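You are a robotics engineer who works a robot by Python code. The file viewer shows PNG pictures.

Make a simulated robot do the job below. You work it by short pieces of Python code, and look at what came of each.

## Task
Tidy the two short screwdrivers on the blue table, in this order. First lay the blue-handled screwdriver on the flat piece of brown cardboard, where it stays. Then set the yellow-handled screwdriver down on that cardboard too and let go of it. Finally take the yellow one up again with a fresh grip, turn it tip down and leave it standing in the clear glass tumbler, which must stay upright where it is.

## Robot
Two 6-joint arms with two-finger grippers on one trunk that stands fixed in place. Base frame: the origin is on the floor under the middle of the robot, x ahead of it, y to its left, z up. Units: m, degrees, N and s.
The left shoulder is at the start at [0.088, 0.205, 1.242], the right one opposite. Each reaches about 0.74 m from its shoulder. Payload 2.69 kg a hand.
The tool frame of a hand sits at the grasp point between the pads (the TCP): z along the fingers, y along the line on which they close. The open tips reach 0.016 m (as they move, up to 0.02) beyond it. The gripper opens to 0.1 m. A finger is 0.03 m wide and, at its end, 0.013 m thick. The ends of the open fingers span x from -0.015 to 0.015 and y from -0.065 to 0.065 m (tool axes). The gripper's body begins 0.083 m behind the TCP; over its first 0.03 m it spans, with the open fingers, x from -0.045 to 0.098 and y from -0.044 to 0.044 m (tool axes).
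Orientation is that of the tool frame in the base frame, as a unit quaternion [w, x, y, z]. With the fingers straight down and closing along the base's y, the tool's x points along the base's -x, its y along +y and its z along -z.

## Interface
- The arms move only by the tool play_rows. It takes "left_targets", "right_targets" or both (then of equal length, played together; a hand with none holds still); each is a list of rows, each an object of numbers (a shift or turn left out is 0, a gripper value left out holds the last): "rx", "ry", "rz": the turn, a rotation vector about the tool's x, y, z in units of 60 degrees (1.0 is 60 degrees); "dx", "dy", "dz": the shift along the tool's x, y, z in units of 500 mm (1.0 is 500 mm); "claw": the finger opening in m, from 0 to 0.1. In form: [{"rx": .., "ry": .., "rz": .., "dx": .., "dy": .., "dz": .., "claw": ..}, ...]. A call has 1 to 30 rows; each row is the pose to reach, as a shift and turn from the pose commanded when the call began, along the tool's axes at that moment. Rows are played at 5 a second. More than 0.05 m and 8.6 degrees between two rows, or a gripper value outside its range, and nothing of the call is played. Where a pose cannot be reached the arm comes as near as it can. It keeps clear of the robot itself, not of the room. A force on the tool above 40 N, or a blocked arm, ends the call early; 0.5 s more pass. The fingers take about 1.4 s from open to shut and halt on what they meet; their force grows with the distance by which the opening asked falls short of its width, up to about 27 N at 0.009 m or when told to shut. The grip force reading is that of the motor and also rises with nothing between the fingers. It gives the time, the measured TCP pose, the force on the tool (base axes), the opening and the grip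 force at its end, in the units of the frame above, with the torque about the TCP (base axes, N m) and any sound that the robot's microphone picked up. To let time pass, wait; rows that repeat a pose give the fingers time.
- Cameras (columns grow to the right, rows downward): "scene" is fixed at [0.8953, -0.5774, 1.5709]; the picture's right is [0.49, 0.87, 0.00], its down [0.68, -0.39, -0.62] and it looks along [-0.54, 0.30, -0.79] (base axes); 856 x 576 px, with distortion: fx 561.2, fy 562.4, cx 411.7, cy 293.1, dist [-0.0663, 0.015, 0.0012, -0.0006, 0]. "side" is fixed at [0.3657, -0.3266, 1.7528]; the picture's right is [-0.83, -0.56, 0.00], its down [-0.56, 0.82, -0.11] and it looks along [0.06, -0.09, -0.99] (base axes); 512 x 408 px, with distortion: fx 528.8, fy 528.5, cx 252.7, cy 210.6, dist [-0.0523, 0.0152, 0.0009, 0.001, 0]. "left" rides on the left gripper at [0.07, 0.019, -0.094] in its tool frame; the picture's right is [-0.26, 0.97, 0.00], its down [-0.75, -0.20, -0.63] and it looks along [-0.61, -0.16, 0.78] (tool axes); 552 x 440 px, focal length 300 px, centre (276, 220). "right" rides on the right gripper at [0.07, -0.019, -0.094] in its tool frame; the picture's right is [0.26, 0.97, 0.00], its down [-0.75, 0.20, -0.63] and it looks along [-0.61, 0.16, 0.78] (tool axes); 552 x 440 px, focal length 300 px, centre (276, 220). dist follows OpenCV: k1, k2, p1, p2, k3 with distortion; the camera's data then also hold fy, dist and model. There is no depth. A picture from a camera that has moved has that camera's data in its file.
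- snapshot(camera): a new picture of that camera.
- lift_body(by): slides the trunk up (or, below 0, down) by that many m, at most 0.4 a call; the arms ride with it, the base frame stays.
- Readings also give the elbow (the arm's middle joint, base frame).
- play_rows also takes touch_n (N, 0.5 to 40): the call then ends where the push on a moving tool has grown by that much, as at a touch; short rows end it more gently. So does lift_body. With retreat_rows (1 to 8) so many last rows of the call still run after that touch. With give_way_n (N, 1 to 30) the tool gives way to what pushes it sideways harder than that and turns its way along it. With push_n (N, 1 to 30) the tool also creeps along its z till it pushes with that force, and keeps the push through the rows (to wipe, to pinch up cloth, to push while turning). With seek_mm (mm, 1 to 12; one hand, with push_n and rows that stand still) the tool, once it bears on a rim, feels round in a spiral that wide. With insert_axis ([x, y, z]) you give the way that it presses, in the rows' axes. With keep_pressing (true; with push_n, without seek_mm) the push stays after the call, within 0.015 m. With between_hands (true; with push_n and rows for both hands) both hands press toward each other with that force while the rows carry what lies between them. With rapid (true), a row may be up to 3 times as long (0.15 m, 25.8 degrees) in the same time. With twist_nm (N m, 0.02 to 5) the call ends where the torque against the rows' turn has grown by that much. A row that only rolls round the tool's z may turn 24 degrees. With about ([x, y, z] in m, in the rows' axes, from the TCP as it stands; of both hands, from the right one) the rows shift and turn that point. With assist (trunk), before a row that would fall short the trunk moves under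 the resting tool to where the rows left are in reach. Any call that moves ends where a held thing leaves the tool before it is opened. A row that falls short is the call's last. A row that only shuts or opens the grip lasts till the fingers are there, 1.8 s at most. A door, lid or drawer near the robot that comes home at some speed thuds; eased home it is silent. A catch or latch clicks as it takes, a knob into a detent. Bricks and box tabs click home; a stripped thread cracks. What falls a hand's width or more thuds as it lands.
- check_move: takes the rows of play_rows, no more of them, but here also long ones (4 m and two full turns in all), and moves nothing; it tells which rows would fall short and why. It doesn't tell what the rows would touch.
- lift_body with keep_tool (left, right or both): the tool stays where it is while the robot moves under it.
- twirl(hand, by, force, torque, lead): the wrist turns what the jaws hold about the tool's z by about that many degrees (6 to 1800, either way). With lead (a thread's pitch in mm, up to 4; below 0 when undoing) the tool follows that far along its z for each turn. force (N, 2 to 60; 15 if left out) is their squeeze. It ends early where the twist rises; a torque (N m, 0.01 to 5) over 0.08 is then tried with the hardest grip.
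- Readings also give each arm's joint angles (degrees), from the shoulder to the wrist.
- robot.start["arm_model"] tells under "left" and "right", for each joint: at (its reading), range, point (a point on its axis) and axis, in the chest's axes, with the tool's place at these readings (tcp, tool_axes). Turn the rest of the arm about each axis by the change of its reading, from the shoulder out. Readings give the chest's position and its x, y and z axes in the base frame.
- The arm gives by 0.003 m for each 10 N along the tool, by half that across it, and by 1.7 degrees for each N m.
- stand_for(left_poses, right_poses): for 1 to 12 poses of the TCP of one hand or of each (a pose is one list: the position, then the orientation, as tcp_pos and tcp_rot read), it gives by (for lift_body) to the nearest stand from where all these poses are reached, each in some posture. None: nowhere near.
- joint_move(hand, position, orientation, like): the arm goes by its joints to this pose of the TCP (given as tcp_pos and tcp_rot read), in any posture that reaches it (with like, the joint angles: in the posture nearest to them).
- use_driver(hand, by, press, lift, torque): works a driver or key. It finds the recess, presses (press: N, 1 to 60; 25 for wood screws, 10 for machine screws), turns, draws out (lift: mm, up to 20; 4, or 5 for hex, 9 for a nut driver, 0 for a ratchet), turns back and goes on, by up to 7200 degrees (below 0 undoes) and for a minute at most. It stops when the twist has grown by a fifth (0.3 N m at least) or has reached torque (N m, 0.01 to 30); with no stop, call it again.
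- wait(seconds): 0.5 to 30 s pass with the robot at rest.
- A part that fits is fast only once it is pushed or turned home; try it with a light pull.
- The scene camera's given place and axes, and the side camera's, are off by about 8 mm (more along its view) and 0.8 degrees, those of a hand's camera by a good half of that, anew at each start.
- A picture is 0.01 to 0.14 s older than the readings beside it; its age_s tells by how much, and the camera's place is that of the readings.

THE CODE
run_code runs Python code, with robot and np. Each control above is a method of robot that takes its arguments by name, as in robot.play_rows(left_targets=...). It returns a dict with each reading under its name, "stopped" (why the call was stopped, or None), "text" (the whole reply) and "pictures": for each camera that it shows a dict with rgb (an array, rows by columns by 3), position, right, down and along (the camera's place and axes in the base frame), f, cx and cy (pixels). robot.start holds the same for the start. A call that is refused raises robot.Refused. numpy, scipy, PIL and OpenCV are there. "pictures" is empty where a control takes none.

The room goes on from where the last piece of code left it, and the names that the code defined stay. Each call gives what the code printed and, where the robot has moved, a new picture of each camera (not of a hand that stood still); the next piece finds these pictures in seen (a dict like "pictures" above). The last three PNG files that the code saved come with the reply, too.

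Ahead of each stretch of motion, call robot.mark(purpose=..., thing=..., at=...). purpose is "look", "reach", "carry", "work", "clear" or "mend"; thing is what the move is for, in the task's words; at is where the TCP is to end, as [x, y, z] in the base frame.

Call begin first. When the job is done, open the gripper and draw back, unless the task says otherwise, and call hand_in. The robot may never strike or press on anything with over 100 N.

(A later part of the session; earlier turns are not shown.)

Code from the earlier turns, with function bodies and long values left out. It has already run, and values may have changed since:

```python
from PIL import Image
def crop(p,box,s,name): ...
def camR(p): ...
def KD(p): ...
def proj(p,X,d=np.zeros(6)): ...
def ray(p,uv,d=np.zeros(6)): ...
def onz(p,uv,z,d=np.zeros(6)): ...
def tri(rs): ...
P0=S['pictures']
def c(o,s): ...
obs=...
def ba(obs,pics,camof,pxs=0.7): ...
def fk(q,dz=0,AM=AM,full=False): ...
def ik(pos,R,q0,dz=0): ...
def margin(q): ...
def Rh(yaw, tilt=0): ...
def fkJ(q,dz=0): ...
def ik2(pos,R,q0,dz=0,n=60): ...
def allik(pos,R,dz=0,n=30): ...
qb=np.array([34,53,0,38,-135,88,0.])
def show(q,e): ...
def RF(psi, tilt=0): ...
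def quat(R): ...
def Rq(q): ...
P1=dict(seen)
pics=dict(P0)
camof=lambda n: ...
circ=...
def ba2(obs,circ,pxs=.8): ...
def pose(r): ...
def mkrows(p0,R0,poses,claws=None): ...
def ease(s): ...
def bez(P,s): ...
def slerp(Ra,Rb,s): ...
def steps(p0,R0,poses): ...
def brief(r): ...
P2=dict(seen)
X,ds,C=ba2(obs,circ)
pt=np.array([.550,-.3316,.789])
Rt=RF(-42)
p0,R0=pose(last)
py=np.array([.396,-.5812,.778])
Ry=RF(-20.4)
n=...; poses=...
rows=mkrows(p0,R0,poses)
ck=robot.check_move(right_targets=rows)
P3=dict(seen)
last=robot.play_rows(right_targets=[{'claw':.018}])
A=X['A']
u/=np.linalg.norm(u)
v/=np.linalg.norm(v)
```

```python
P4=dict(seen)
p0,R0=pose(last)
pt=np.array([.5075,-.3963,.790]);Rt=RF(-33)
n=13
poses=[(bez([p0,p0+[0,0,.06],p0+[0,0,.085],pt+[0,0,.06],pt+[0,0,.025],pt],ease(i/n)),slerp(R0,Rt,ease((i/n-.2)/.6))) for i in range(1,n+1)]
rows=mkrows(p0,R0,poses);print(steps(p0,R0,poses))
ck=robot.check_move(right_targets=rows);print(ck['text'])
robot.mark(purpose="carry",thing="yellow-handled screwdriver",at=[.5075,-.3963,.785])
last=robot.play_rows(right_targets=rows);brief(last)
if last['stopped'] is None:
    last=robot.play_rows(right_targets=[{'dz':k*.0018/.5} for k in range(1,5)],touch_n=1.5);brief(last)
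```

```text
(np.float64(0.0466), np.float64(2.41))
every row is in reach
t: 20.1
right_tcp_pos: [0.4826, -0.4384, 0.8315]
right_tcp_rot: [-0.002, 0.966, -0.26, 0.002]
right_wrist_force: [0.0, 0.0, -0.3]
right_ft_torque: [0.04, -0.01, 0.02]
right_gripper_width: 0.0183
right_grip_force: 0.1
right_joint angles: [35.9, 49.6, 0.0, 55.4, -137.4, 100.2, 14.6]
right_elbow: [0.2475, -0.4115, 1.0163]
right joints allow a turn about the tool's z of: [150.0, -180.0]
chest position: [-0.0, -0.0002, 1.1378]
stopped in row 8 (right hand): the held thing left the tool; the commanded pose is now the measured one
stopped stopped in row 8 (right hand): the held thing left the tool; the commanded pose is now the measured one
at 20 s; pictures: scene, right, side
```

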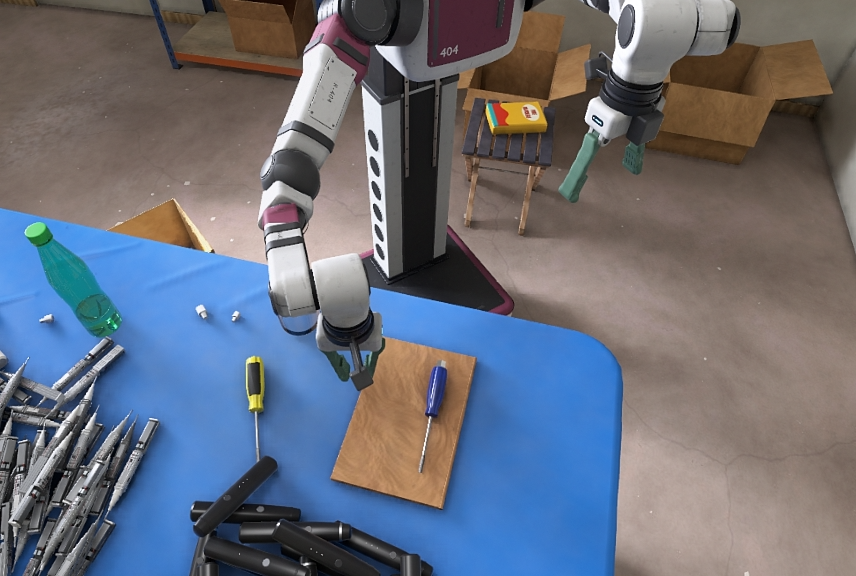

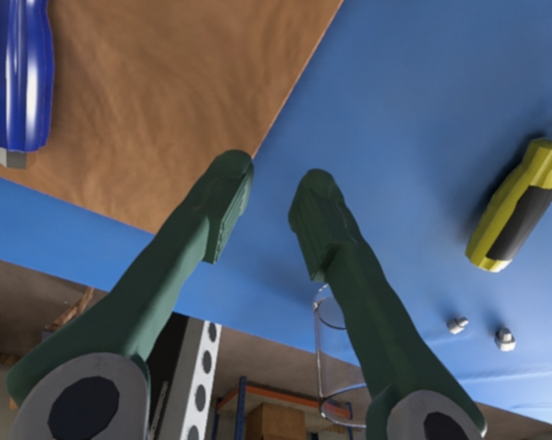

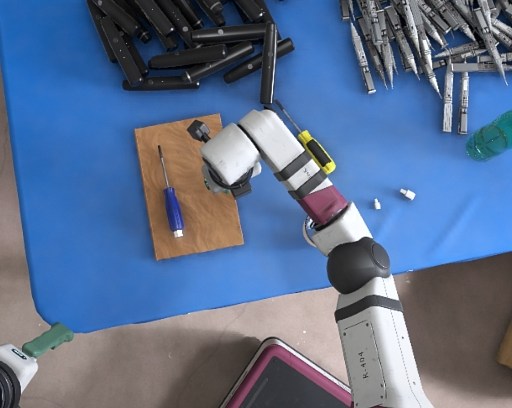

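```python
P5=dict(seen)
def side_by(ps,box,s,name):
    ims=[np.array(Image.fromarray(p['rgb']).crop(box).resize(((box[2]-box[0])*s,(box[3]-box[1])*s),Image.BICUBIC)) for p in ps]
    Image.fromarray(np.hstack(ims)).save(name)
def gam(p,g=.6): return {'rgb':(255*(p['rgb']/255.)**g).astype(np.uint8)}
side_by([gam(P4['right']),gam(P2['right'])],(180,60,370,310),4,'a.png')
side_by([P0['side'],P5['side']],(250,80,350,190),7,'b.png')
side_by([P0['scene'],P4['scene'],P5['scene']],(210,335,300,485),6,'c.png')
```

```text
at 20 s; pictures: a.png, b.png, c.png
```

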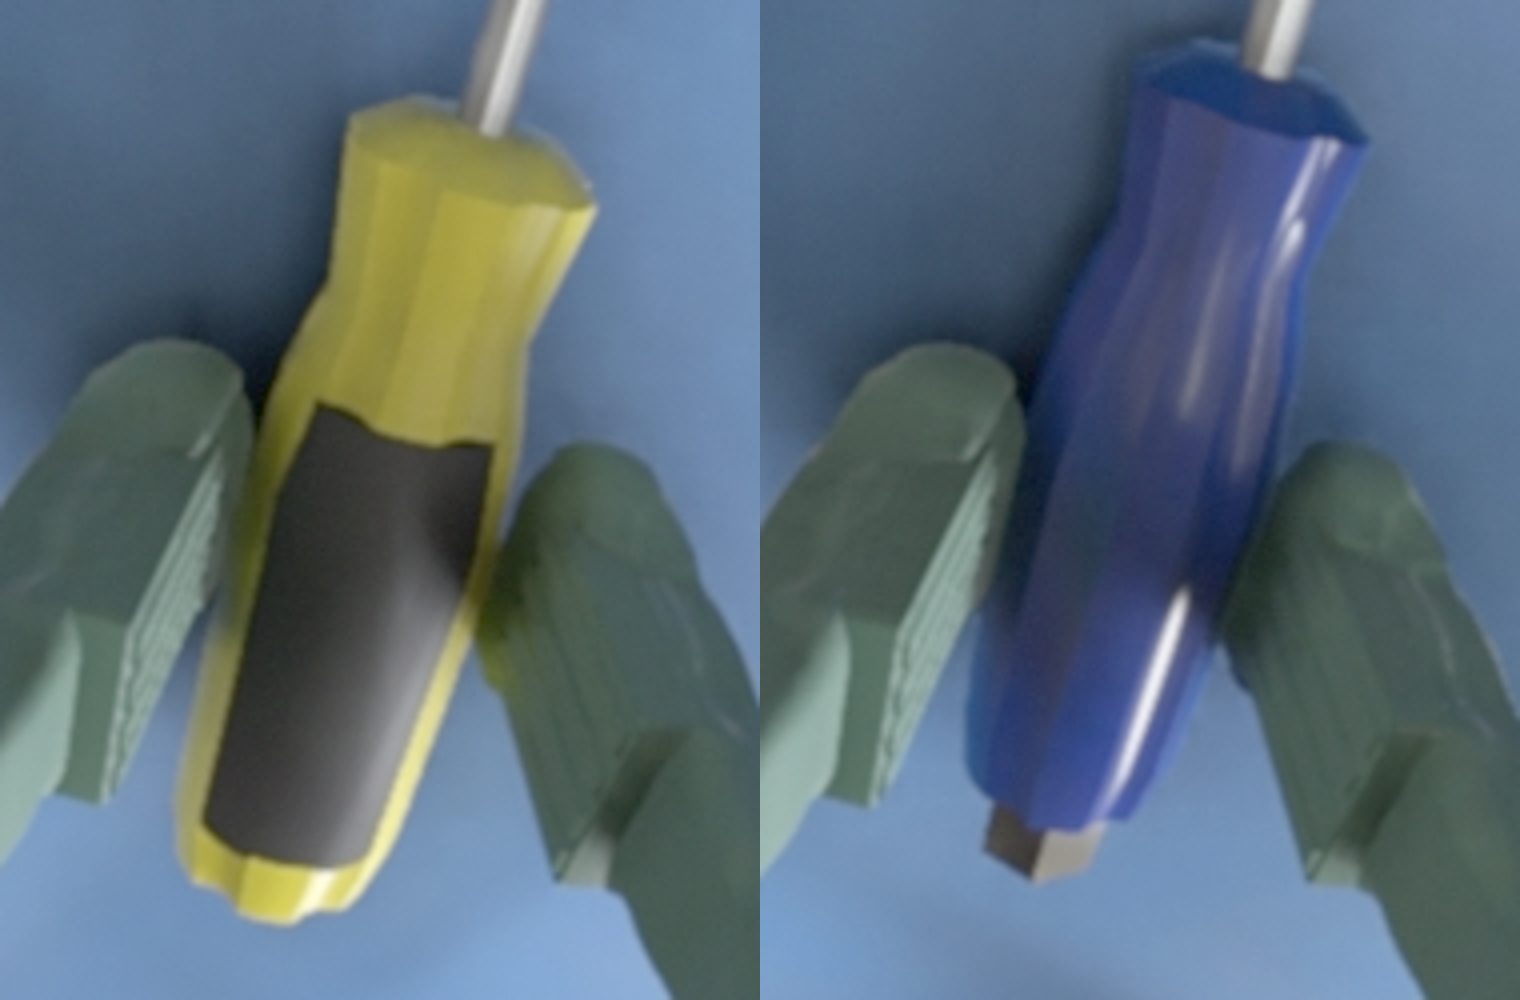

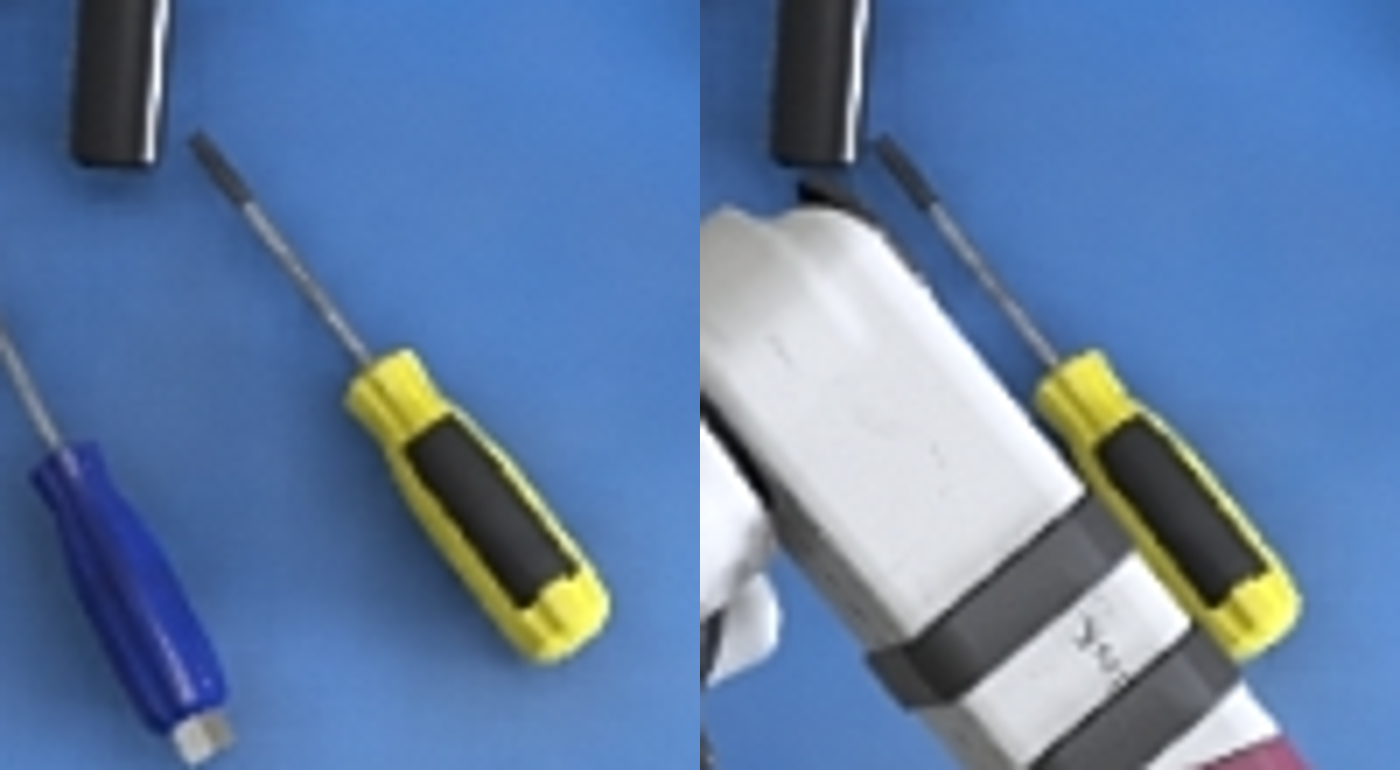

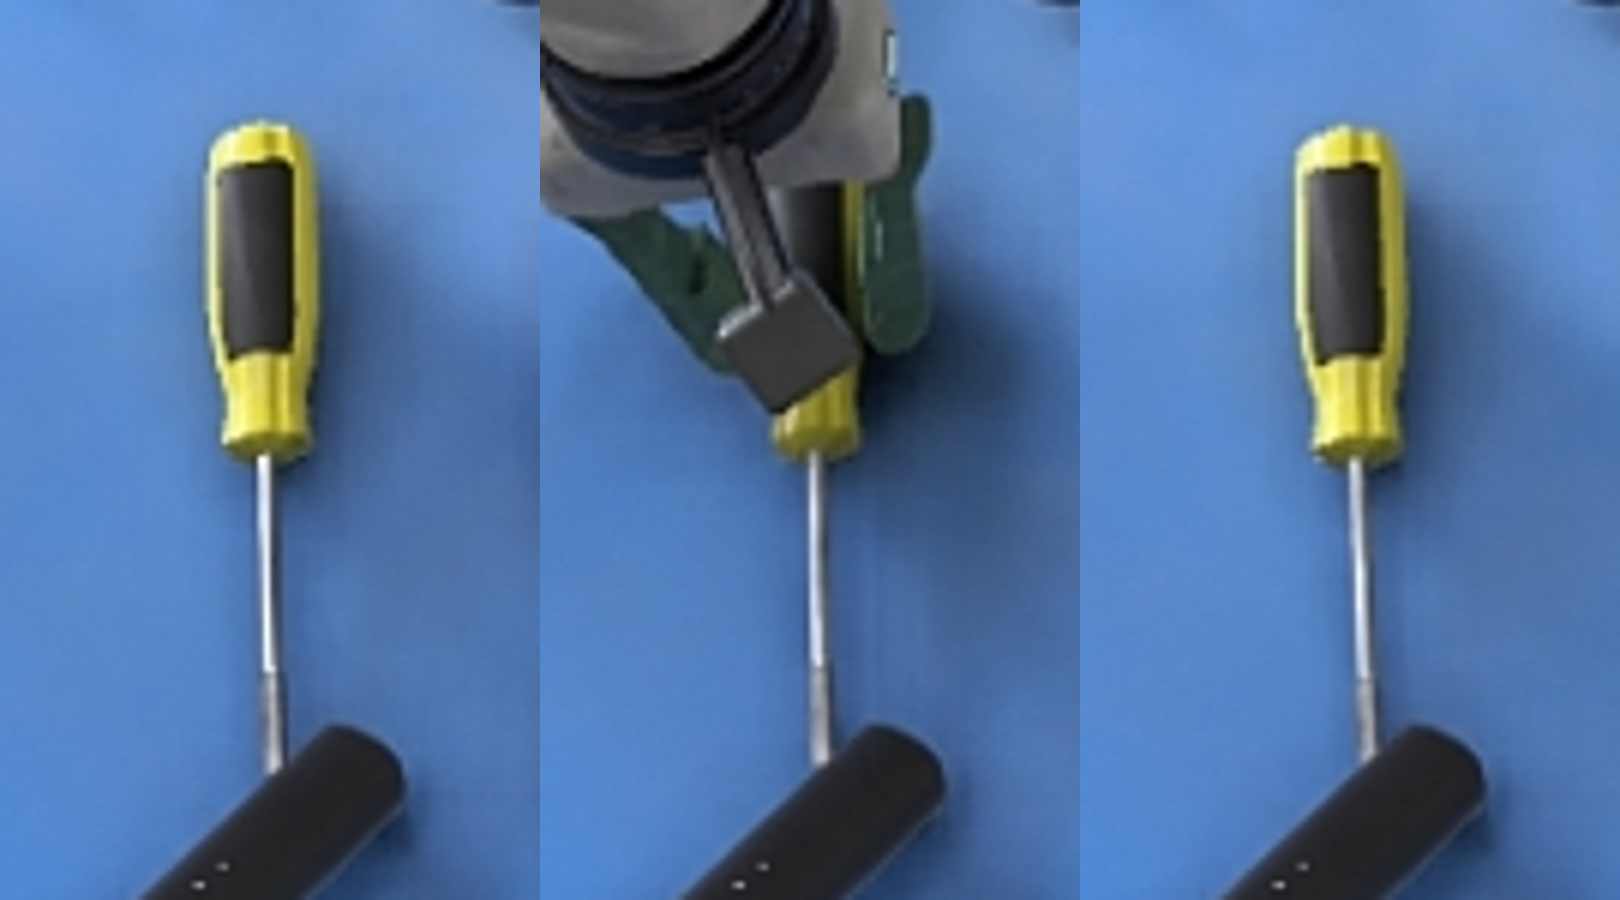

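```python
pics['right3']=P3['right']
crop(gam(P3['right']),(180,60,370,310),4,'a.png')
crop(gam(P5['right']),(180,130,380,300),6,'b.png')
crop(gam(P5['right']),(420,120,552,370),4,'c.png')
obs['yneck']['right3']=(310,91.5)
X,ds,C=ba2(obs,circ)
print(tri([ray(pics[k],obs['yneck'][k],ds['right']) for k in ('right1','right2','right3')]))
print(tri([ray(pics[k],obs['yneck'][k]) for k in ('right1','right2','right3')]))
s7=c((250,80),7)
for nm,a,b,z in [('tip',(195,135),(880-700,140),.754),('neck',(372,365),(1062-700,366),.765),('end',(582,642),(1273-700,640),.772)]:
    print(nm,onz(P0['side'],s7(*a),z,ds['side']).round(4),onz(P0['side'],s7(*b),z,ds['side']).round(4))
for P in (P1,P2,P3,P4,P5): print(P['right']['position'])
```

```text
A [ 0.4074 -0.3557  0.7598] [0.001  0.0009 0.0025] {'scene': [0.7, -0.3], 'side': [-0.1, 0.0], 'right': [-0.3, 1.2], 'left': [-0.1, -0.8], 'left1': [0.2, 0.4], 'right2': [0.3, 0.0]}
B [ 0.5248 -0.2361  0.7597] [0.0013 0.0012 0.0026] {'scene': [-0.1, -0.2], 'side': [0.1, 0.2], 'right': [0.0, -0.0], 'left': [-2.4, -0.1], 'left1': [1.0, 0.4]}
C [ 0.7093 -0.4172  0.7597] [0.0016 0.0014 0.0026] {'scene': [-0.3, -0.1], 'side': [-0.4, -0.0], 'right': [0.0, 0.1], 'left': [-1.0, -0.0], 'left1': [0.9, -0.1]}
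D [ 0.591  -0.5371  0.7598] [0.0014 0.0014 0.0026] {'scene': [-0.3, 0.0], 'side': [-0.0, 0.3], 'left': [-0.4, -0.5], 'left1': [0.6, 0.7]}
btip [ 0.5697 -0.5718  0.7561] [0.0014 0.0014 0.0034] {'scene': [0.0, 0.1], 'side': [-0.3, -0.1], 'left': [-0.2, -0.3]}
bneck [ 0.4935 -0.5286  0.7637] [0.0012 0.001  0.0052] {'scene': [0.2, 0.7], 'side': [-0.4, -0.6], 'right1': [0.0, 0.3]}
bend [ 0.4123 -0.4829  0.772 ] [0.0018 0.001  0.0037] {'scene': [0.6, -0.5], 'side': [-0.1, -1.0], 'right': [-1.0, -2.6], 'right1': [-0.4, -0.2]}
ytip [ 0.5157 -0.6283  0.7511] [0.0024 0.0027 0.0055] {'side': [-0.2, 0.1], 'right': [-0.1, -0.1]}
yneck [ 0.4344 -0.5975  0.7613] [0.0012 0.001  0.0026] {'scene': [-0.3, 0.4], 'side': [0.7, 0.7], 'right': [0.1, -2.7], 'right1': [-0.4, 1.6], 'right2': [1.2, -0.5], 'right3': [-0.6, -0.2]}
yend [ 0.3449 -0.564   0.7717] [0.0013 0.0014 0.0033] {'scene': [-0.6, 0.0], 'side': [0.8, 0.1], 'right': [0.5, 0.5]}
rim [ 0.3017 -0.4624  0.8434  0.0388] {'scene': np.float64(1.0), 'side': np.float64(0.2), 'right': np.float64(0.7), 'right1': np.float64(0.8)}
floor [ 0.3012 -0.4625  0.7614  0.0326] {'right1': np.float64(1.0), 'right': np.float64(1.0), 'scene': np.float64(0.6)}
scene [ 0.1  1.4 -3.3] [ 0.25 -0.28  0.07]
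side [ 0.3  0.2 -8.1] [0.03 0.06 0.58]
right [ 0.1 -0.4  0.4] [ 0.37 -0.23 -0.04]
left [ 0.8 -0.5  1.2] [-0.52  0.1  -0.01]
[ 0.434301   -0.59770989  0.76068856]
[ 0.43495025 -0.59719826  0.76031814]
tip [ 0.515  -0.6271  0.754 ] [ 0.5176 -0.6235  0.754 ]
neck [ 0.4361 -0.5976  0.765 ] [ 0.4382 -0.5958  0.765 ]
end [ 0.3456 -0.5644  0.772 ] [ 0.3479 -0.5635  0.772 ]
[ 0.5283 -0.5271  0.954 ]
[ 0.5226 -0.5219  0.8717]
[ 0.4674 -0.5883  0.8726]
[ 0.4675 -0.5886  0.8721]
[ 0.553  -0.4569  0.9272]
at 20 s; pictures: a.png, b.png, c.png
```

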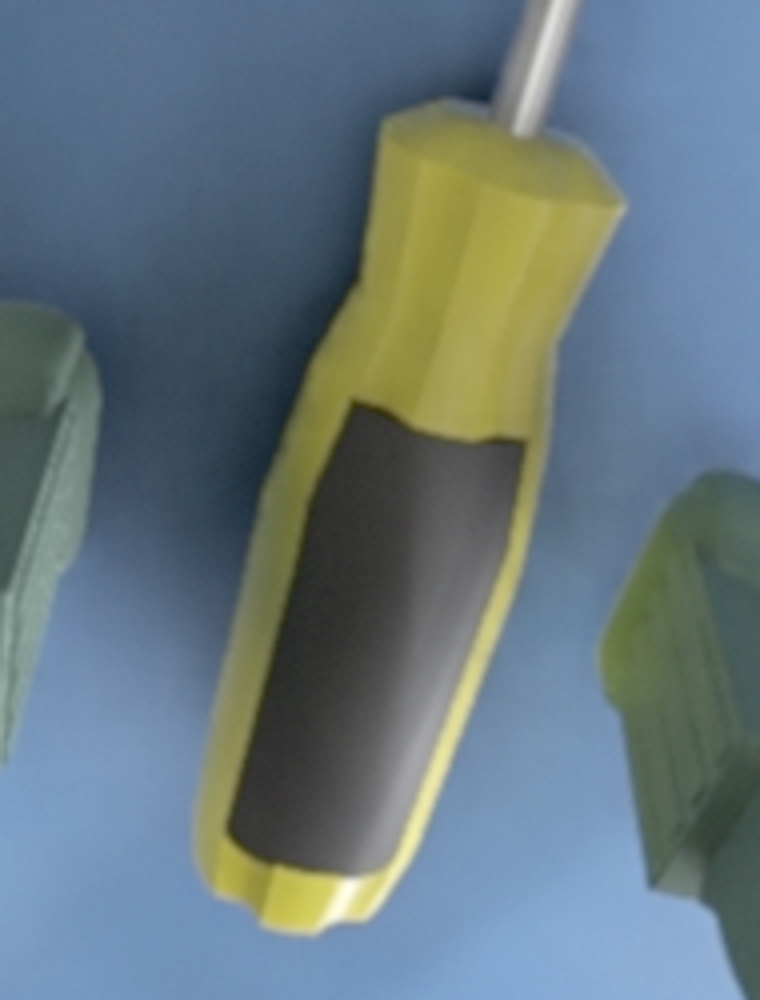

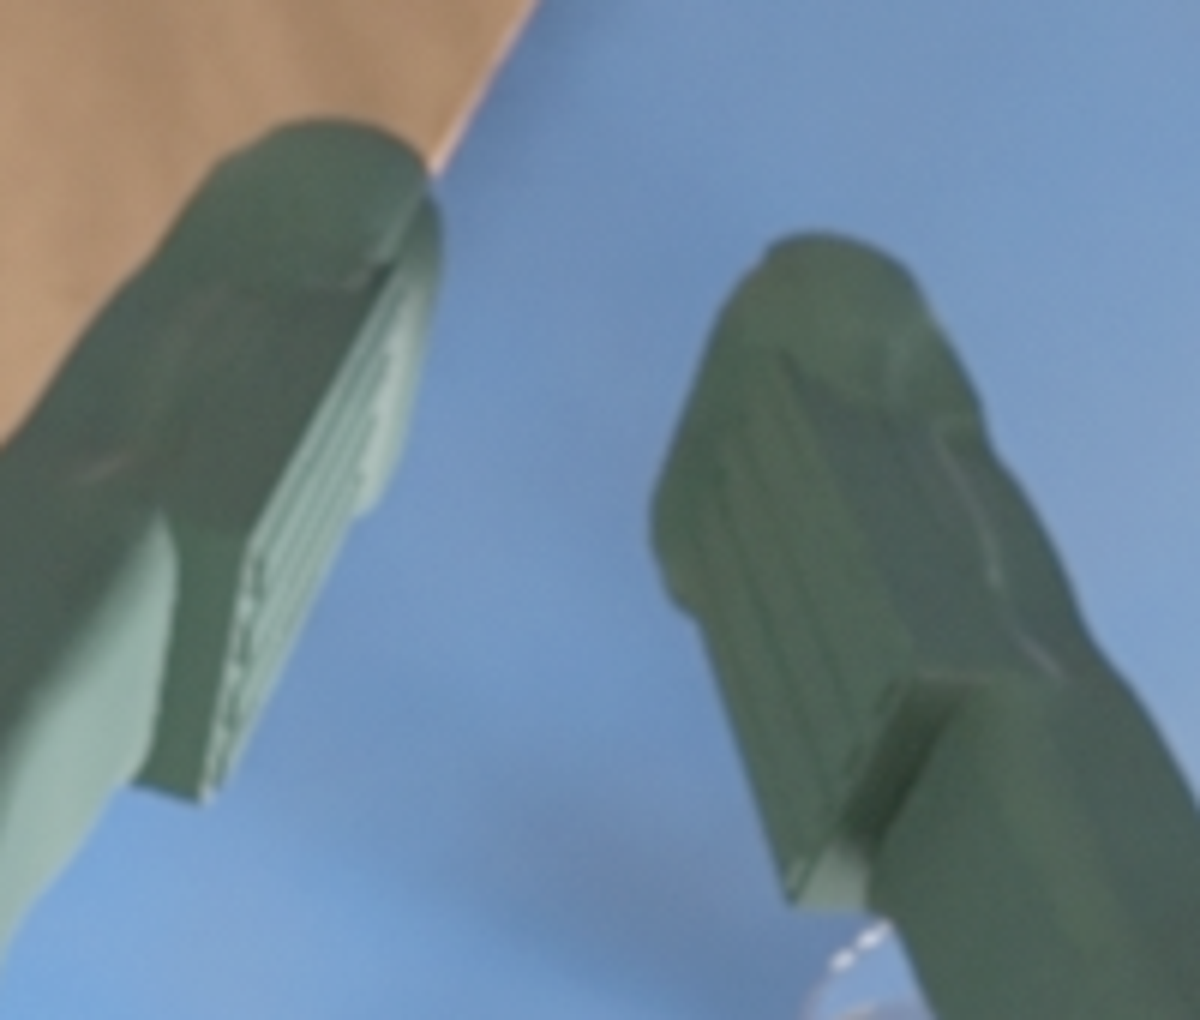

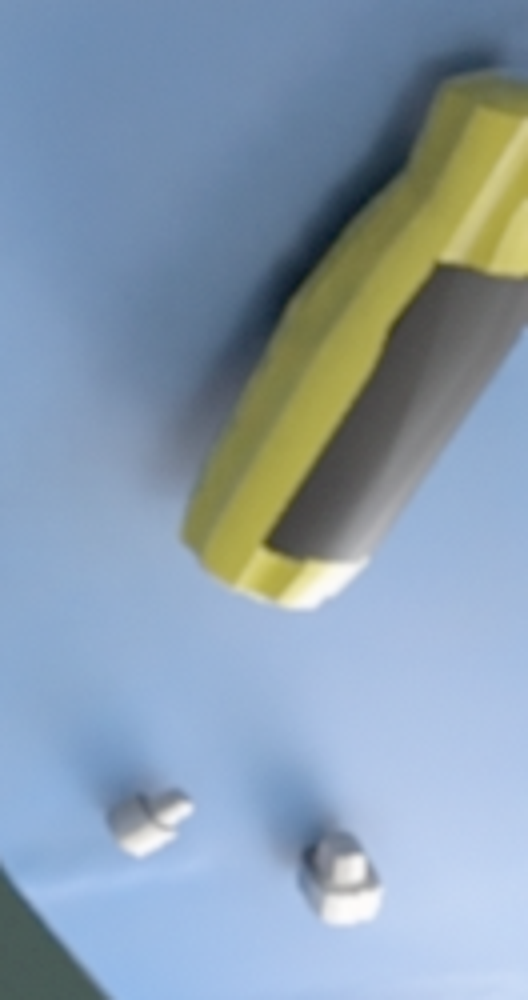

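```python
p0,R0=pose(last)
py=np.array([.397,-.5816,.777]);Ry=RF(-20.6)
n=12
poses=[(bez([p0,[.44,-.51,.84],py+[0,0,.065],py+[0,0,.035],py],ease(i/n)),slerp(R0,Ry,ease((i/n)/.7))) for i in range(1,n+1)]
claws=[min(.055,.018+.012*i) for i in range(1,n+1)]
rows=mkrows(p0,R0,poses,claws);print(steps(p0,R0,poses));print(np.array([p for p,_ in poses]).round(3))
robot.mark(purpose="mend",thing="yellow-handled screwdriver",at=[.397,-.5816,.770])
last=robot.play_rows(right_targets=rows);brief(last)
if last['stopped'] is None:
    last=robot.play_rows(right_targets=[{'dz':k*.0022/.5} for k in range(1,5)],touch_n=2);brief(last)
```

```text
(np.float64(0.0305), np.float64(1.69))
[[ 0.479 -0.444  0.832]
 [ 0.47  -0.46   0.834]
 [ 0.457 -0.482  0.836]
 [ 0.441 -0.508  0.836]
 [ 0.426 -0.534  0.834]
 [ 0.413 -0.555  0.829]
 [ 0.404 -0.569  0.821]
 [ 0.4   -0.577  0.81 ]
 [ 0.398 -0.581  0.798]
 [ 0.397 -0.581  0.787]
 [ 0.397 -0.582  0.78 ]
 [ 0.397 -0.582  0.777]]
t: 22.9
right_tcp_pos: [0.3987, -0.5805, 0.7776]
right_tcp_rot: [0.001, 0.984, -0.178, 0.001]
right_wrist_force: [0.5, -1.0, 1.0]
right_ft_torque: [0.02, 0.0, 0.02]
right_gripper_width: 0.0544
right_grip_force: 0.1
right_joint angles: [28.8, 60.1, 0.0, 28.2, -127.4, 81.3, -22.3]
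right_elbow: [0.2056, -0.4437, 1.0336]
right joints allow a turn about the tool's z of: [190.0, -150.0]
chest position: [0.0004, 0.0002, 1.1378]
stopped None
t: 24.5
right_tcp_pos: [0.3978, -0.5818, 0.7705]
right_tcp_rot: [0.0, 0.984, -0.178, 0.001]
right_wrist_force: [-0.2, 0.5, 0.3]
right_ft_torque: [0.04, -0.03, -0.01]
right_gripper_width: 0.0544
right_grip_force: 0.2
right_joint angles: [29.8, 59.2, 0.0, 25.0, -128.1, 79.6, -23.9]
right_elbow: [0.2089, -0.4461, 1.0345]
right joints allow a turn about the tool's z of: [190.0, -140.0]
chest position: [0.0004, 0.0004, 1.1378]
stopped in row 4 (right hand): the force on the tool changed by as much as was asked; the commanded pose now lies on the row's line, as far along as the tool got
stopped stopped in row 4 (right hand): the force on the tool changed by as much as was asked; the commanded pose now lies on the row's line, as far along as the tool got
at 24 s; pictures: scene, right, side
```

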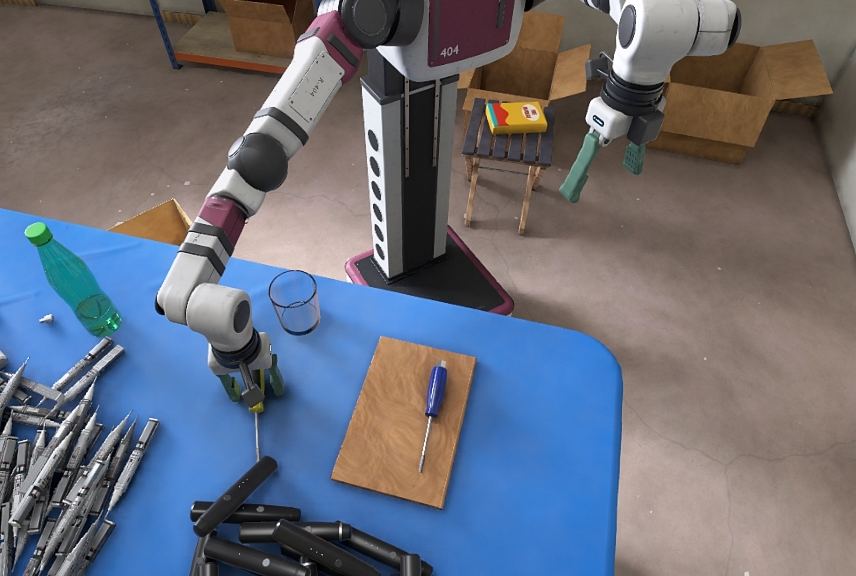

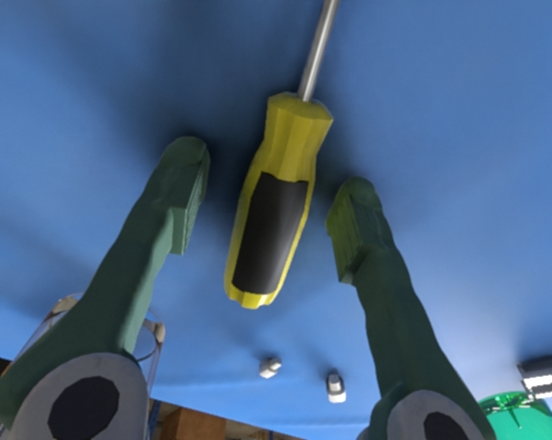

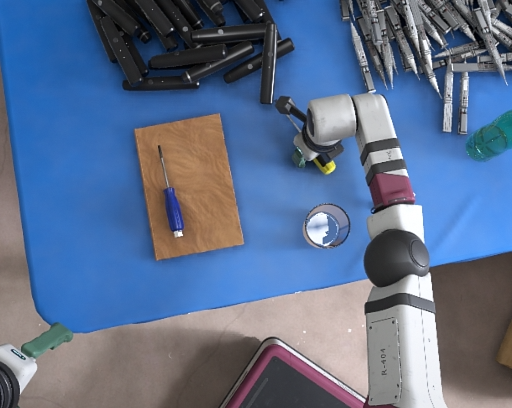

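```python
P6=dict(seen)
last=robot.play_rows(right_targets=[{'claw':.02}]);brief(last)
```

```text
t: 25.6
right_tcp_pos: [0.3978, -0.5821, 0.7702]
right_tcp_rot: [0.0, 0.984, -0.178, 0.001]
right_wrist_force: [-0.3, -0.8, -0.3]
right_mean force: [0.3, 0.14, 0.41]
right_ft_torque: [0.03, 0.0, 0.0]
right_gripper_width: 0.0255
right_grip_force: 15.5
right_joint angles: [29.9, 59.2, 0.0, 24.9, -128.1, 79.5, -24.0]
right_elbow: [0.2089, -0.4461, 1.0345]
right joints allow a turn about the tool's z of: [190.0, -140.0]
chest position: [0.0004, 0.0002, 1.1378]
stopped None
at 26 s; pictures: scene, right, side
```

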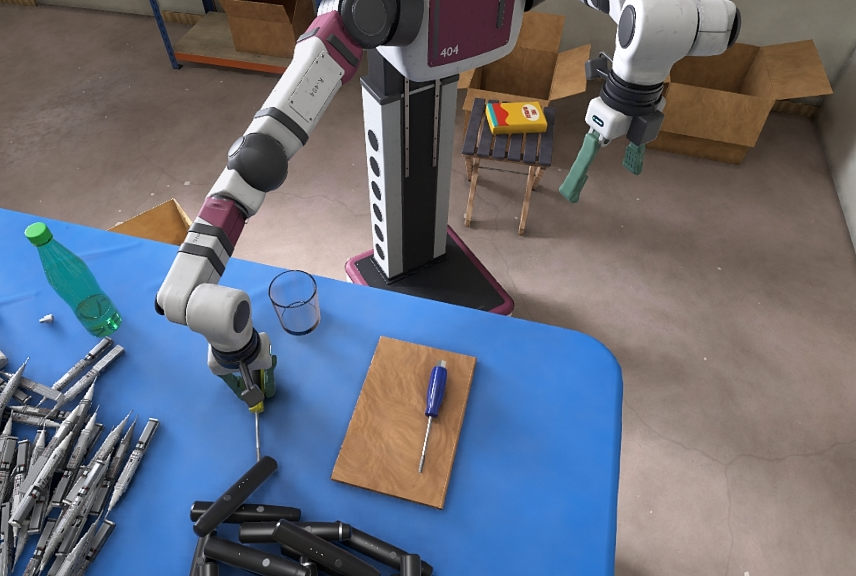

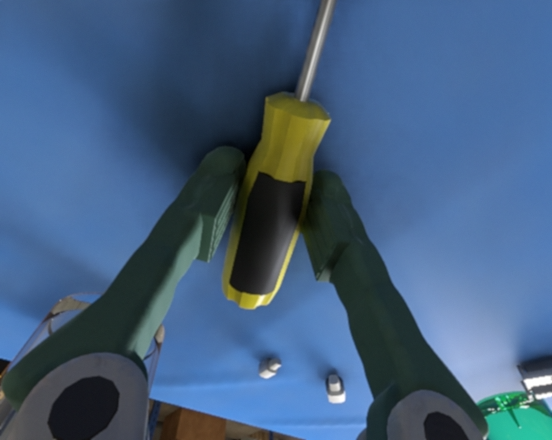

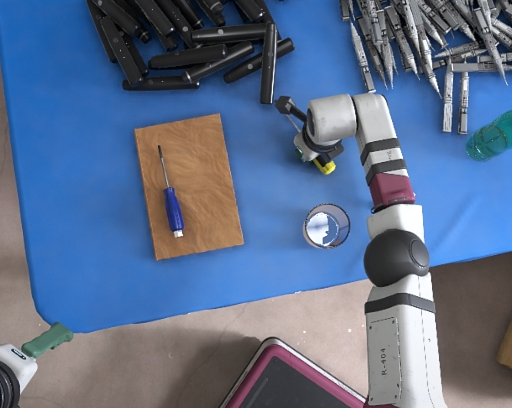

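```python
P7=dict(seen)
p0,R0=pose(last)
pt=np.array([.5075,-.3963,.783]);Rt=RF(-33)
n=15
poses=[(bez([p0,p0+[-.003,-.003,.06],p0+[0,0,.085],pt+[0,0,.06],pt+[0,0,.025],pt],ease(i/n)),slerp(R0,Rt,ease((i/n-.2)/.6))) for i in range(1,n+1)]
rows=mkrows(p0,R0,poses,[.0165]*n);print(steps(p0,R0,poses))
robot.mark(purpose="carry",thing="yellow-handled screwdriver",at=[.5075,-.3963,.777])
last=robot.play_rows(right_targets=rows);brief(last)
if last['stopped'] is None:
    last=robot.play_rows(right_targets=[{'dz':k*.0018/.5} for k in range(1,6)],touch_n=1.5);brief(last)
```

```text
(np.float64(0.0406), np.float64(2.07))
t: 28.9
right_tcp_pos: [0.5078, -0.3951, 0.7829]
right_tcp_rot: [0.002, 0.959, -0.285, 0.001]
right_wrist_force: [-0.6, 0.0, -0.2]
right_ft_torque: [-0.03, 0.01, -0.01]
right_gripper_width: 0.0255
right_grip_force: 26.1
right_joint angles: [38.7, 40.3, 0.0, 48.4, -145.7, 93.9, 18.4]
right_elbow: [0.2702, -0.3744, 0.9937]
right joints allow a turn about the tool's z of: [150.0, -190.0]
chest position: [0.0005, 0.0002, 1.1378]
stopped None
t: 30.2
right_tcp_pos: [0.5074, -0.3963, 0.7778]
right_tcp_rot: [0.001, 0.959, -0.285, 0.001]
right_wrist_force: [-0.4, -0.2, -0.2]
right_ft_torque: [0.02, 0.01, 0.02]
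right_gripper_width: 0.0255
right_grip_force: 25.2
right_joint angles: [38.6, 40.1, 0.0, 47.5, -145.9, 93.0, 18.0]
right_elbow: [0.2703, -0.3741, 0.9957]
right joints allow a turn about the tool's z of: [150.0, -190.0]
chest position: [0.0004, 0.0003, 1.1378]
stopped in row 4 (right hand): the force on the tool changed by as much as was asked; the commanded pose now lies on the row's line, as far along as the tool got
stopped stopped in row 4 (right hand): the force on the tool changed by as much as was asked; the commanded pose now lies on the row's line, as far along as the tool got
at 30 s; pictures: scene, right, side
```

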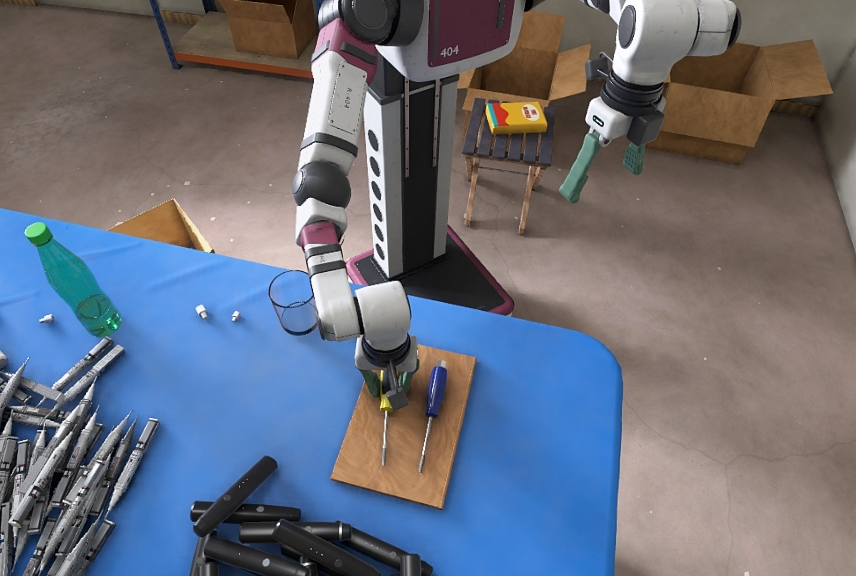

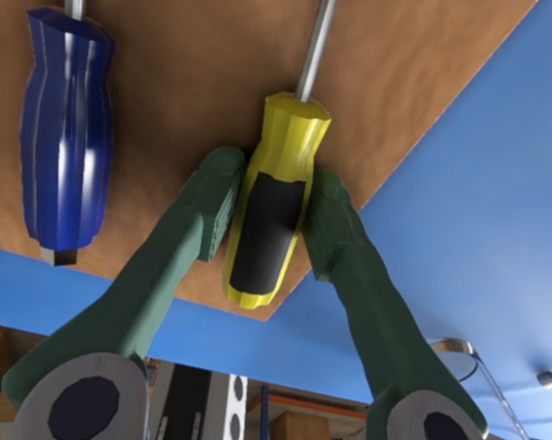

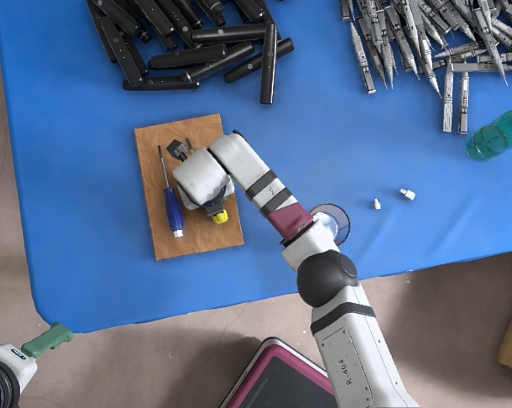

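```python
P8=dict(seen);L8=last
def toolcam(p,r):
    p0,R0=pose(r);q=dict(p);q['position']=R0.T@(p['position']-p0)
    for k in('right','down','along'):q[k]=R0.T@p[k]
    return q
TC=toolcam(P8['right'],L8);print(TC['position'])
def onx(uv,x):
    o,v=ray(TC,uv,ds['right']);return (o+v*(x-o[0])/v[0])
f5=c((180,130),6)
# symmetric pairs on both fingers
def sym(uL,uR):
    o,v=ray(TC,uL,ds['right']);o2,v2=ray(TC,uR,ds['right']);M=np.array([1,-1,1])
    return tri([(o,v),(o2*M,v2*M)])
for nm,a,b in [('pad top front',(250,540),(905,680)),('pad top back',(208,800),(792,900)),('pad low front',(388,268),(785,360)),('tip top',(330,118),(822,232))]:
    print(nm,sym(f5(*a),f5(*b)).round(4),[ (onx(f5(*a),x).round(4),onx(f5(*b),x).round(4)) for x in ((.012,) if 'back' not in nm else (-.012,))])
side_by([gam(P4['right']),gam(P7['right'])],(180,60,370,320),4,'a.png')
side_by([gam(P0['scene'],.8)],(560,50,690,170),8,'b.png')
side_by([gam(P0['side'],.8),gam(P1['side'],.8)],(0,310,90,390),8,'c.png')
```

```text
[ 0.070588   -0.01995248 -0.09505179]
pad top front [ 0.0008 -0.0206 -0.013 ] [(array([ 0.012 , -0.0205, -0.0257]), array([ 0.012 ,  0.014 , -0.0264]))]
pad top back [-0.0194 -0.02   -0.015 ] [(array([-0.012 , -0.02  , -0.0216]), array([-0.012 ,  0.0167, -0.0215]))]
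pad low front [ 0.0024 -0.0151  0.018 ] [(array([ 0.012 , -0.0158,  0.0023]), array([0.012 , 0.0102, 0.0021]))]
tip top [ 0.0005 -0.0215  0.0426] [(array([ 0.012 , -0.0212,  0.0198]), array([0.012 , 0.0148, 0.0206]))]
at 30 s; pictures: a.png, b.png, c.png
```

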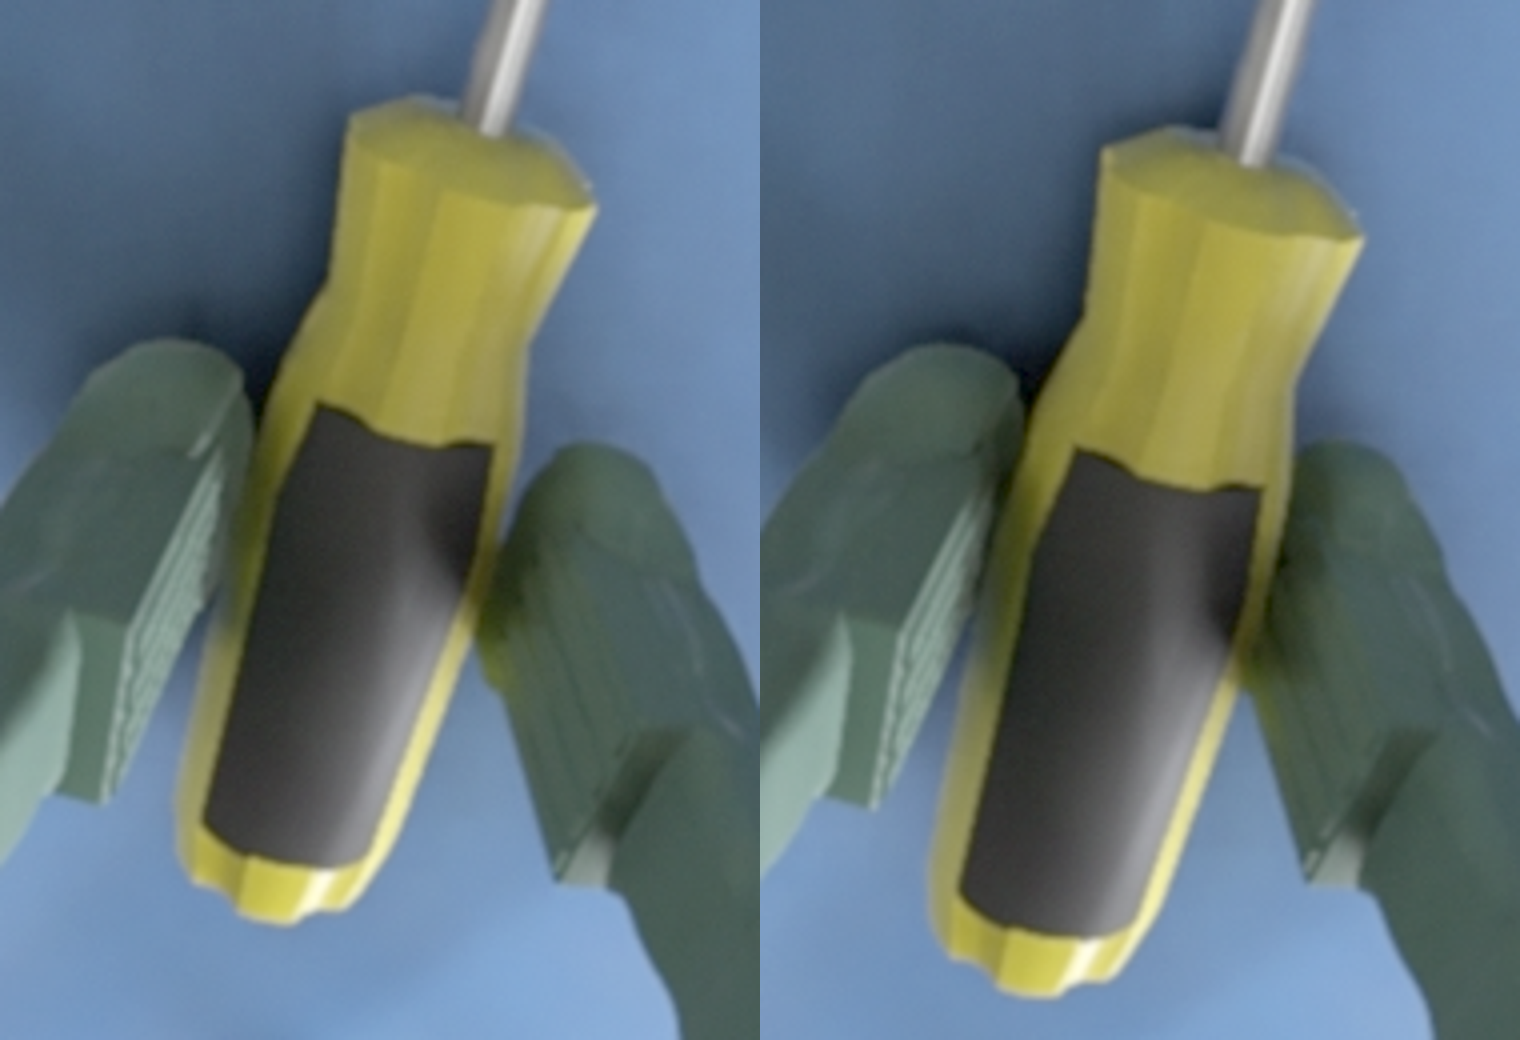

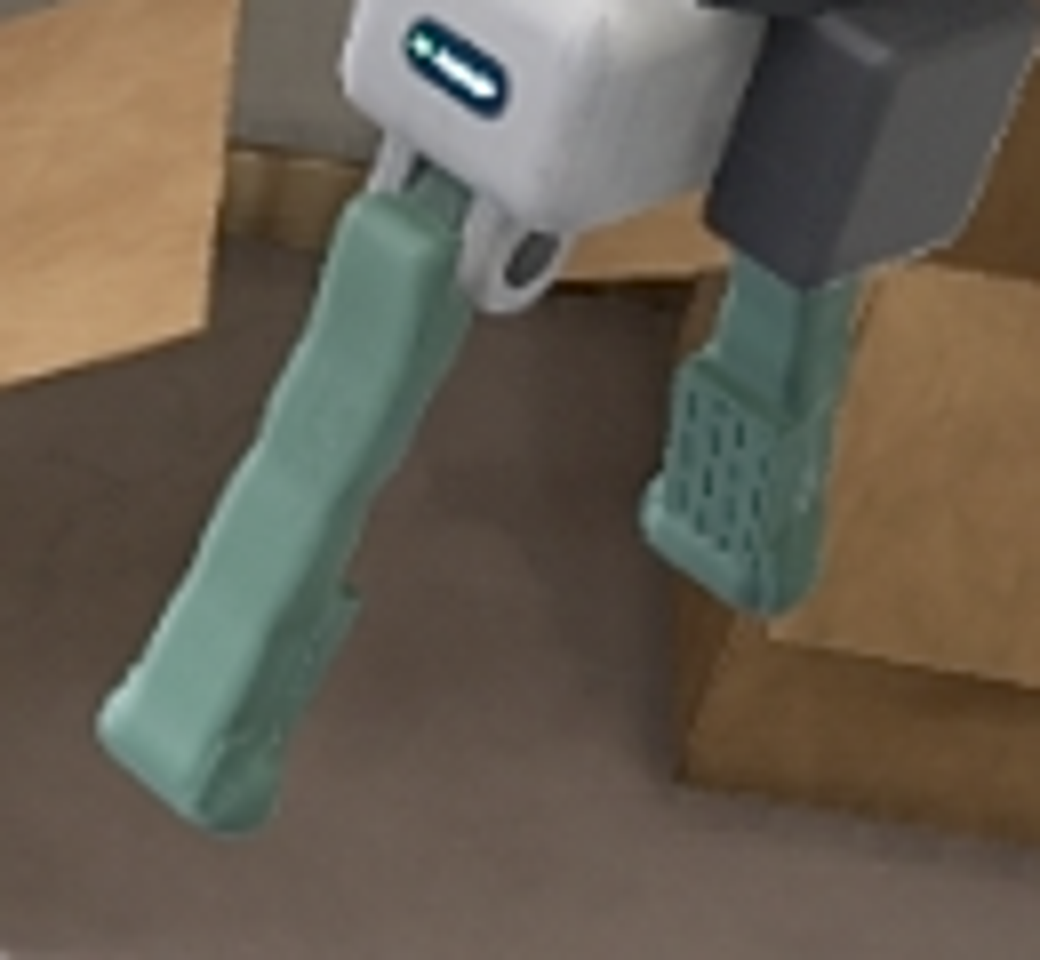

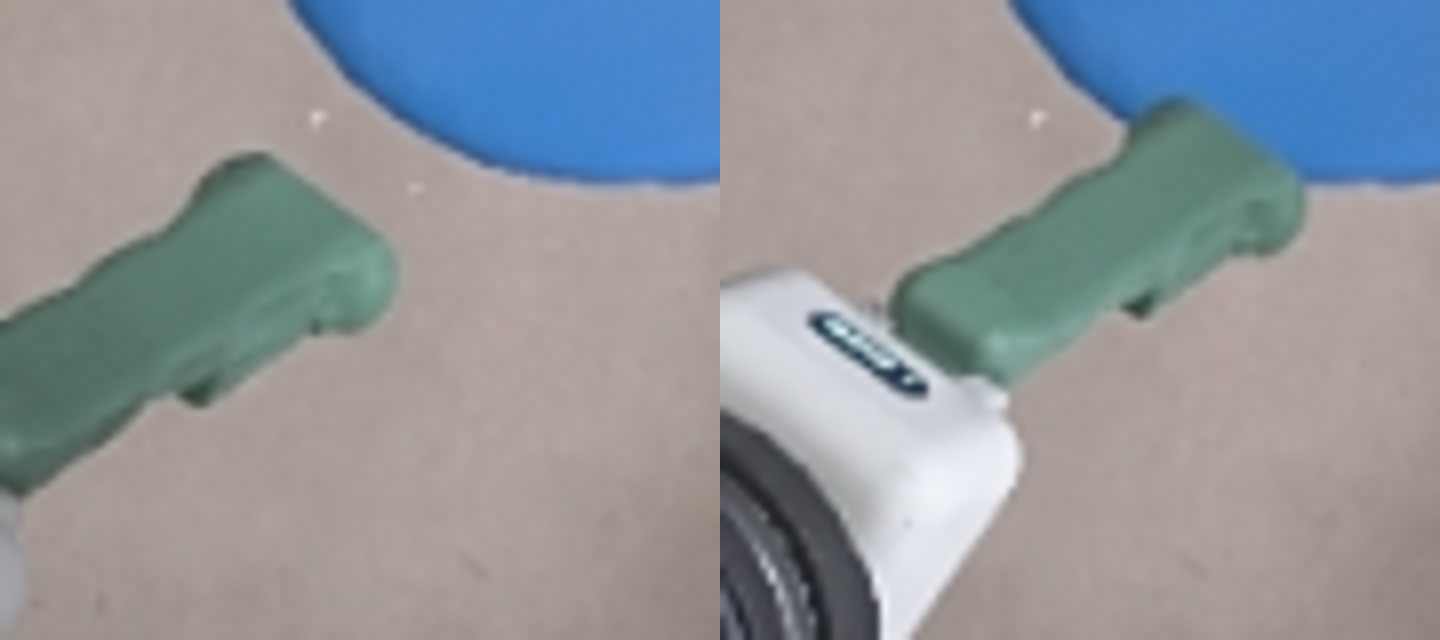

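```python
for dzz in (-.0814,0):
  for psi in (-110,-120,-130):
    for nm,p,t in [('top',[.3015,-.4624,1.01],-70),('in',[.3015,-.4624,.93],-65),('end',np.array([.3015,-.4624,.885])-.04*np.array([np.cos(np.radians(psi)),np.sin(np.radians(psi)),0]),-42)]:
        q,e=ik2(np.array(p),RF(psi,t),[-15,70,0,55,-40,90,60],dzz);ps=fkJ(q,dzz)[3];print(dzz,psi,nm,show(q,e),ps[2].round(2),ps[4].round(2))
p0,R0=pose(last)
h=np.array([np.cos(np.radians(-33)),np.sin(np.radians(-33)),0])
pu=p0-.018*h+[0,0,.045];Ru=RF(-33,14)
robot.mark(purpose="clear",thing="yellow-handled screwdriver",at=pu.tolist())
last=robot.play_rows(right_targets=[{'claw':.058}]);brief(last)
p0,R0=pose(last)
n=6
poses=[(bez([p0,p0+[0,0,.03],pu],ease(i/n)),slerp(R0,Ru,ease((i/n-.1)/.9))) for i in range(1,n+1)]
last=robot.play_rows(right_targets=mkrows(p0,R0,poses));brief(last)
```

```text
-0.0814 -110 top [-24, 86, 63, -16, 97, 64] e0 m18 [ 0.04 -0.5   1.12] [ 0.24 -0.64  1.08]
-0.0814 -110 in [-14, 73, 56, -36, 98, 63] e0 m17 [ 0.05 -0.49  1.05] [ 0.24 -0.64  1.02]
-0.0814 -110 end [-21, 80, 79, -51, 73, 77] e0 m42 [ 0.04 -0.5   1.09] [ 0.27 -0.55  1.04]
-0.0814 -120 top [-37, 88, 74, -4, 81, 60] e17 m29 [ 0.02 -0.5   1.14] [ 0.22 -0.63  1.06]
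-0.0814 -120 in [-29, 78, 69, -22, 81, 62] e0 m34 [ 0.02 -0.49  1.08] [ 0.21 -0.62  1.02]
-0.0814 -120 end [-29, 84, 85, -43, 60, 81] e0 m37 [ 0.03 -0.5   1.11] [ 0.25 -0.55  1.04]
-0.0814 -130 top [-48, 90, 86, 10, 64, 50] e49 m18 [ 0.01 -0.5   1.15] [ 0.2  -0.6   1.03]
-0.0814 -130 in [-46, 85, 83, -2, 64, 53] e0 m20 [-0.   -0.49  1.13] [ 0.18 -0.6   1.02]
-0.0814 -130 end [-38, 89, 91, -33, 46, 81] e0 m28 [ 0.02 -0.5   1.14] [ 0.24 -0.54  1.04]
0 -110 top [-11, 70, 51, -36, 102, 63] e0 m13 [ 0.06 -0.48  1.12] [ 0.24 -0.64  1.08]
0 -110 in [-3, 61, 38, -52, 104, 54] e0 m11 [ 0.09 -0.46  1.08] [ 0.24 -0.64  1.02]
0 -110 end [-12, 64, 68, -67, 78, 73] e0 m37 [ 0.05 -0.47  1.09] [ 0.27 -0.55  1.04]
0 -120 top [-25, 74, 64, -23, 86, 62] e0 m29 [ 0.02 -0.49  1.14] [ 0.21 -0.63  1.08]
0 -120 in [-15, 62, 52, -41, 89, 60] e0 m26 [ 0.04 -0.47  1.09] [ 0.21 -0.62  1.02]
0 -120 end [-17, 65, 73, -63, 68, 80] e0 m47 [ 0.04 -0.47  1.1 ] [ 0.25 -0.55  1.04]
0 -130 top [-39, 78, 78, -7, 69, 56] e0 m27 [-0.01 -0.49  1.18] [ 0.18 -0.61  1.08]
0 -130 in [-25, 64, 64, -31, 73, 62] e0 m41 [ 0.   -0.47  1.1 ] [ 0.18 -0.6   1.02]
0 -130 end [-21, 66, 78, -61, 58, 87] e0 m45 [ 0.02 -0.47  1.11] [ 0.24 -0.54  1.04]
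t: 31.1
right_tcp_pos: [0.5073, -0.3975, 0.7782]
right_tcp_rot: [0.001, 0.959, -0.285, 0.001]
right_wrist_force: [0.2, 0.1, 1.4]
right_mean force: [-0.36, -0.2, 0.68]
right_ft_torque: [0.02, -0.03, 0.01]
right_gripper_width: 0.0574
right_grip_force: 0.2
right_joint angles: [38.5, 40.1, 0.0, 47.7, -145.8, 93.0, 18.0]
right_elbow: [0.2657, -0.3749, 0.9936]
right joints allow a turn about the tool's z of: [150.0, -190.0]
chest position: [0.0002, 0.0003, 1.1378]
stopped None
t: 32.6
right_tcp_pos: [0.4916, -0.3838, 0.8234]
right_tcp_rot: [0.037, 0.952, -0.283, 0.115]
right_wrist_force: [1.0, 0.7, 0.3]
right_ft_torque: [0.02, 0.02, 0.01]
right_gripper_width: 0.0574
right_grip_force: 0.0
right_joint angles: [27.1, 44.0, 0.0, 80.5, -145.0, 97.5, 32.5]
right_elbow: [0.2195, -0.3998, 0.9714]
right joints allow a turn about the tool's z of: [140.0, -200.0]
chest position: [0.0002, 0.0004, 1.1378]
stopped None
at 33 s; pictures: scene, right, side
```

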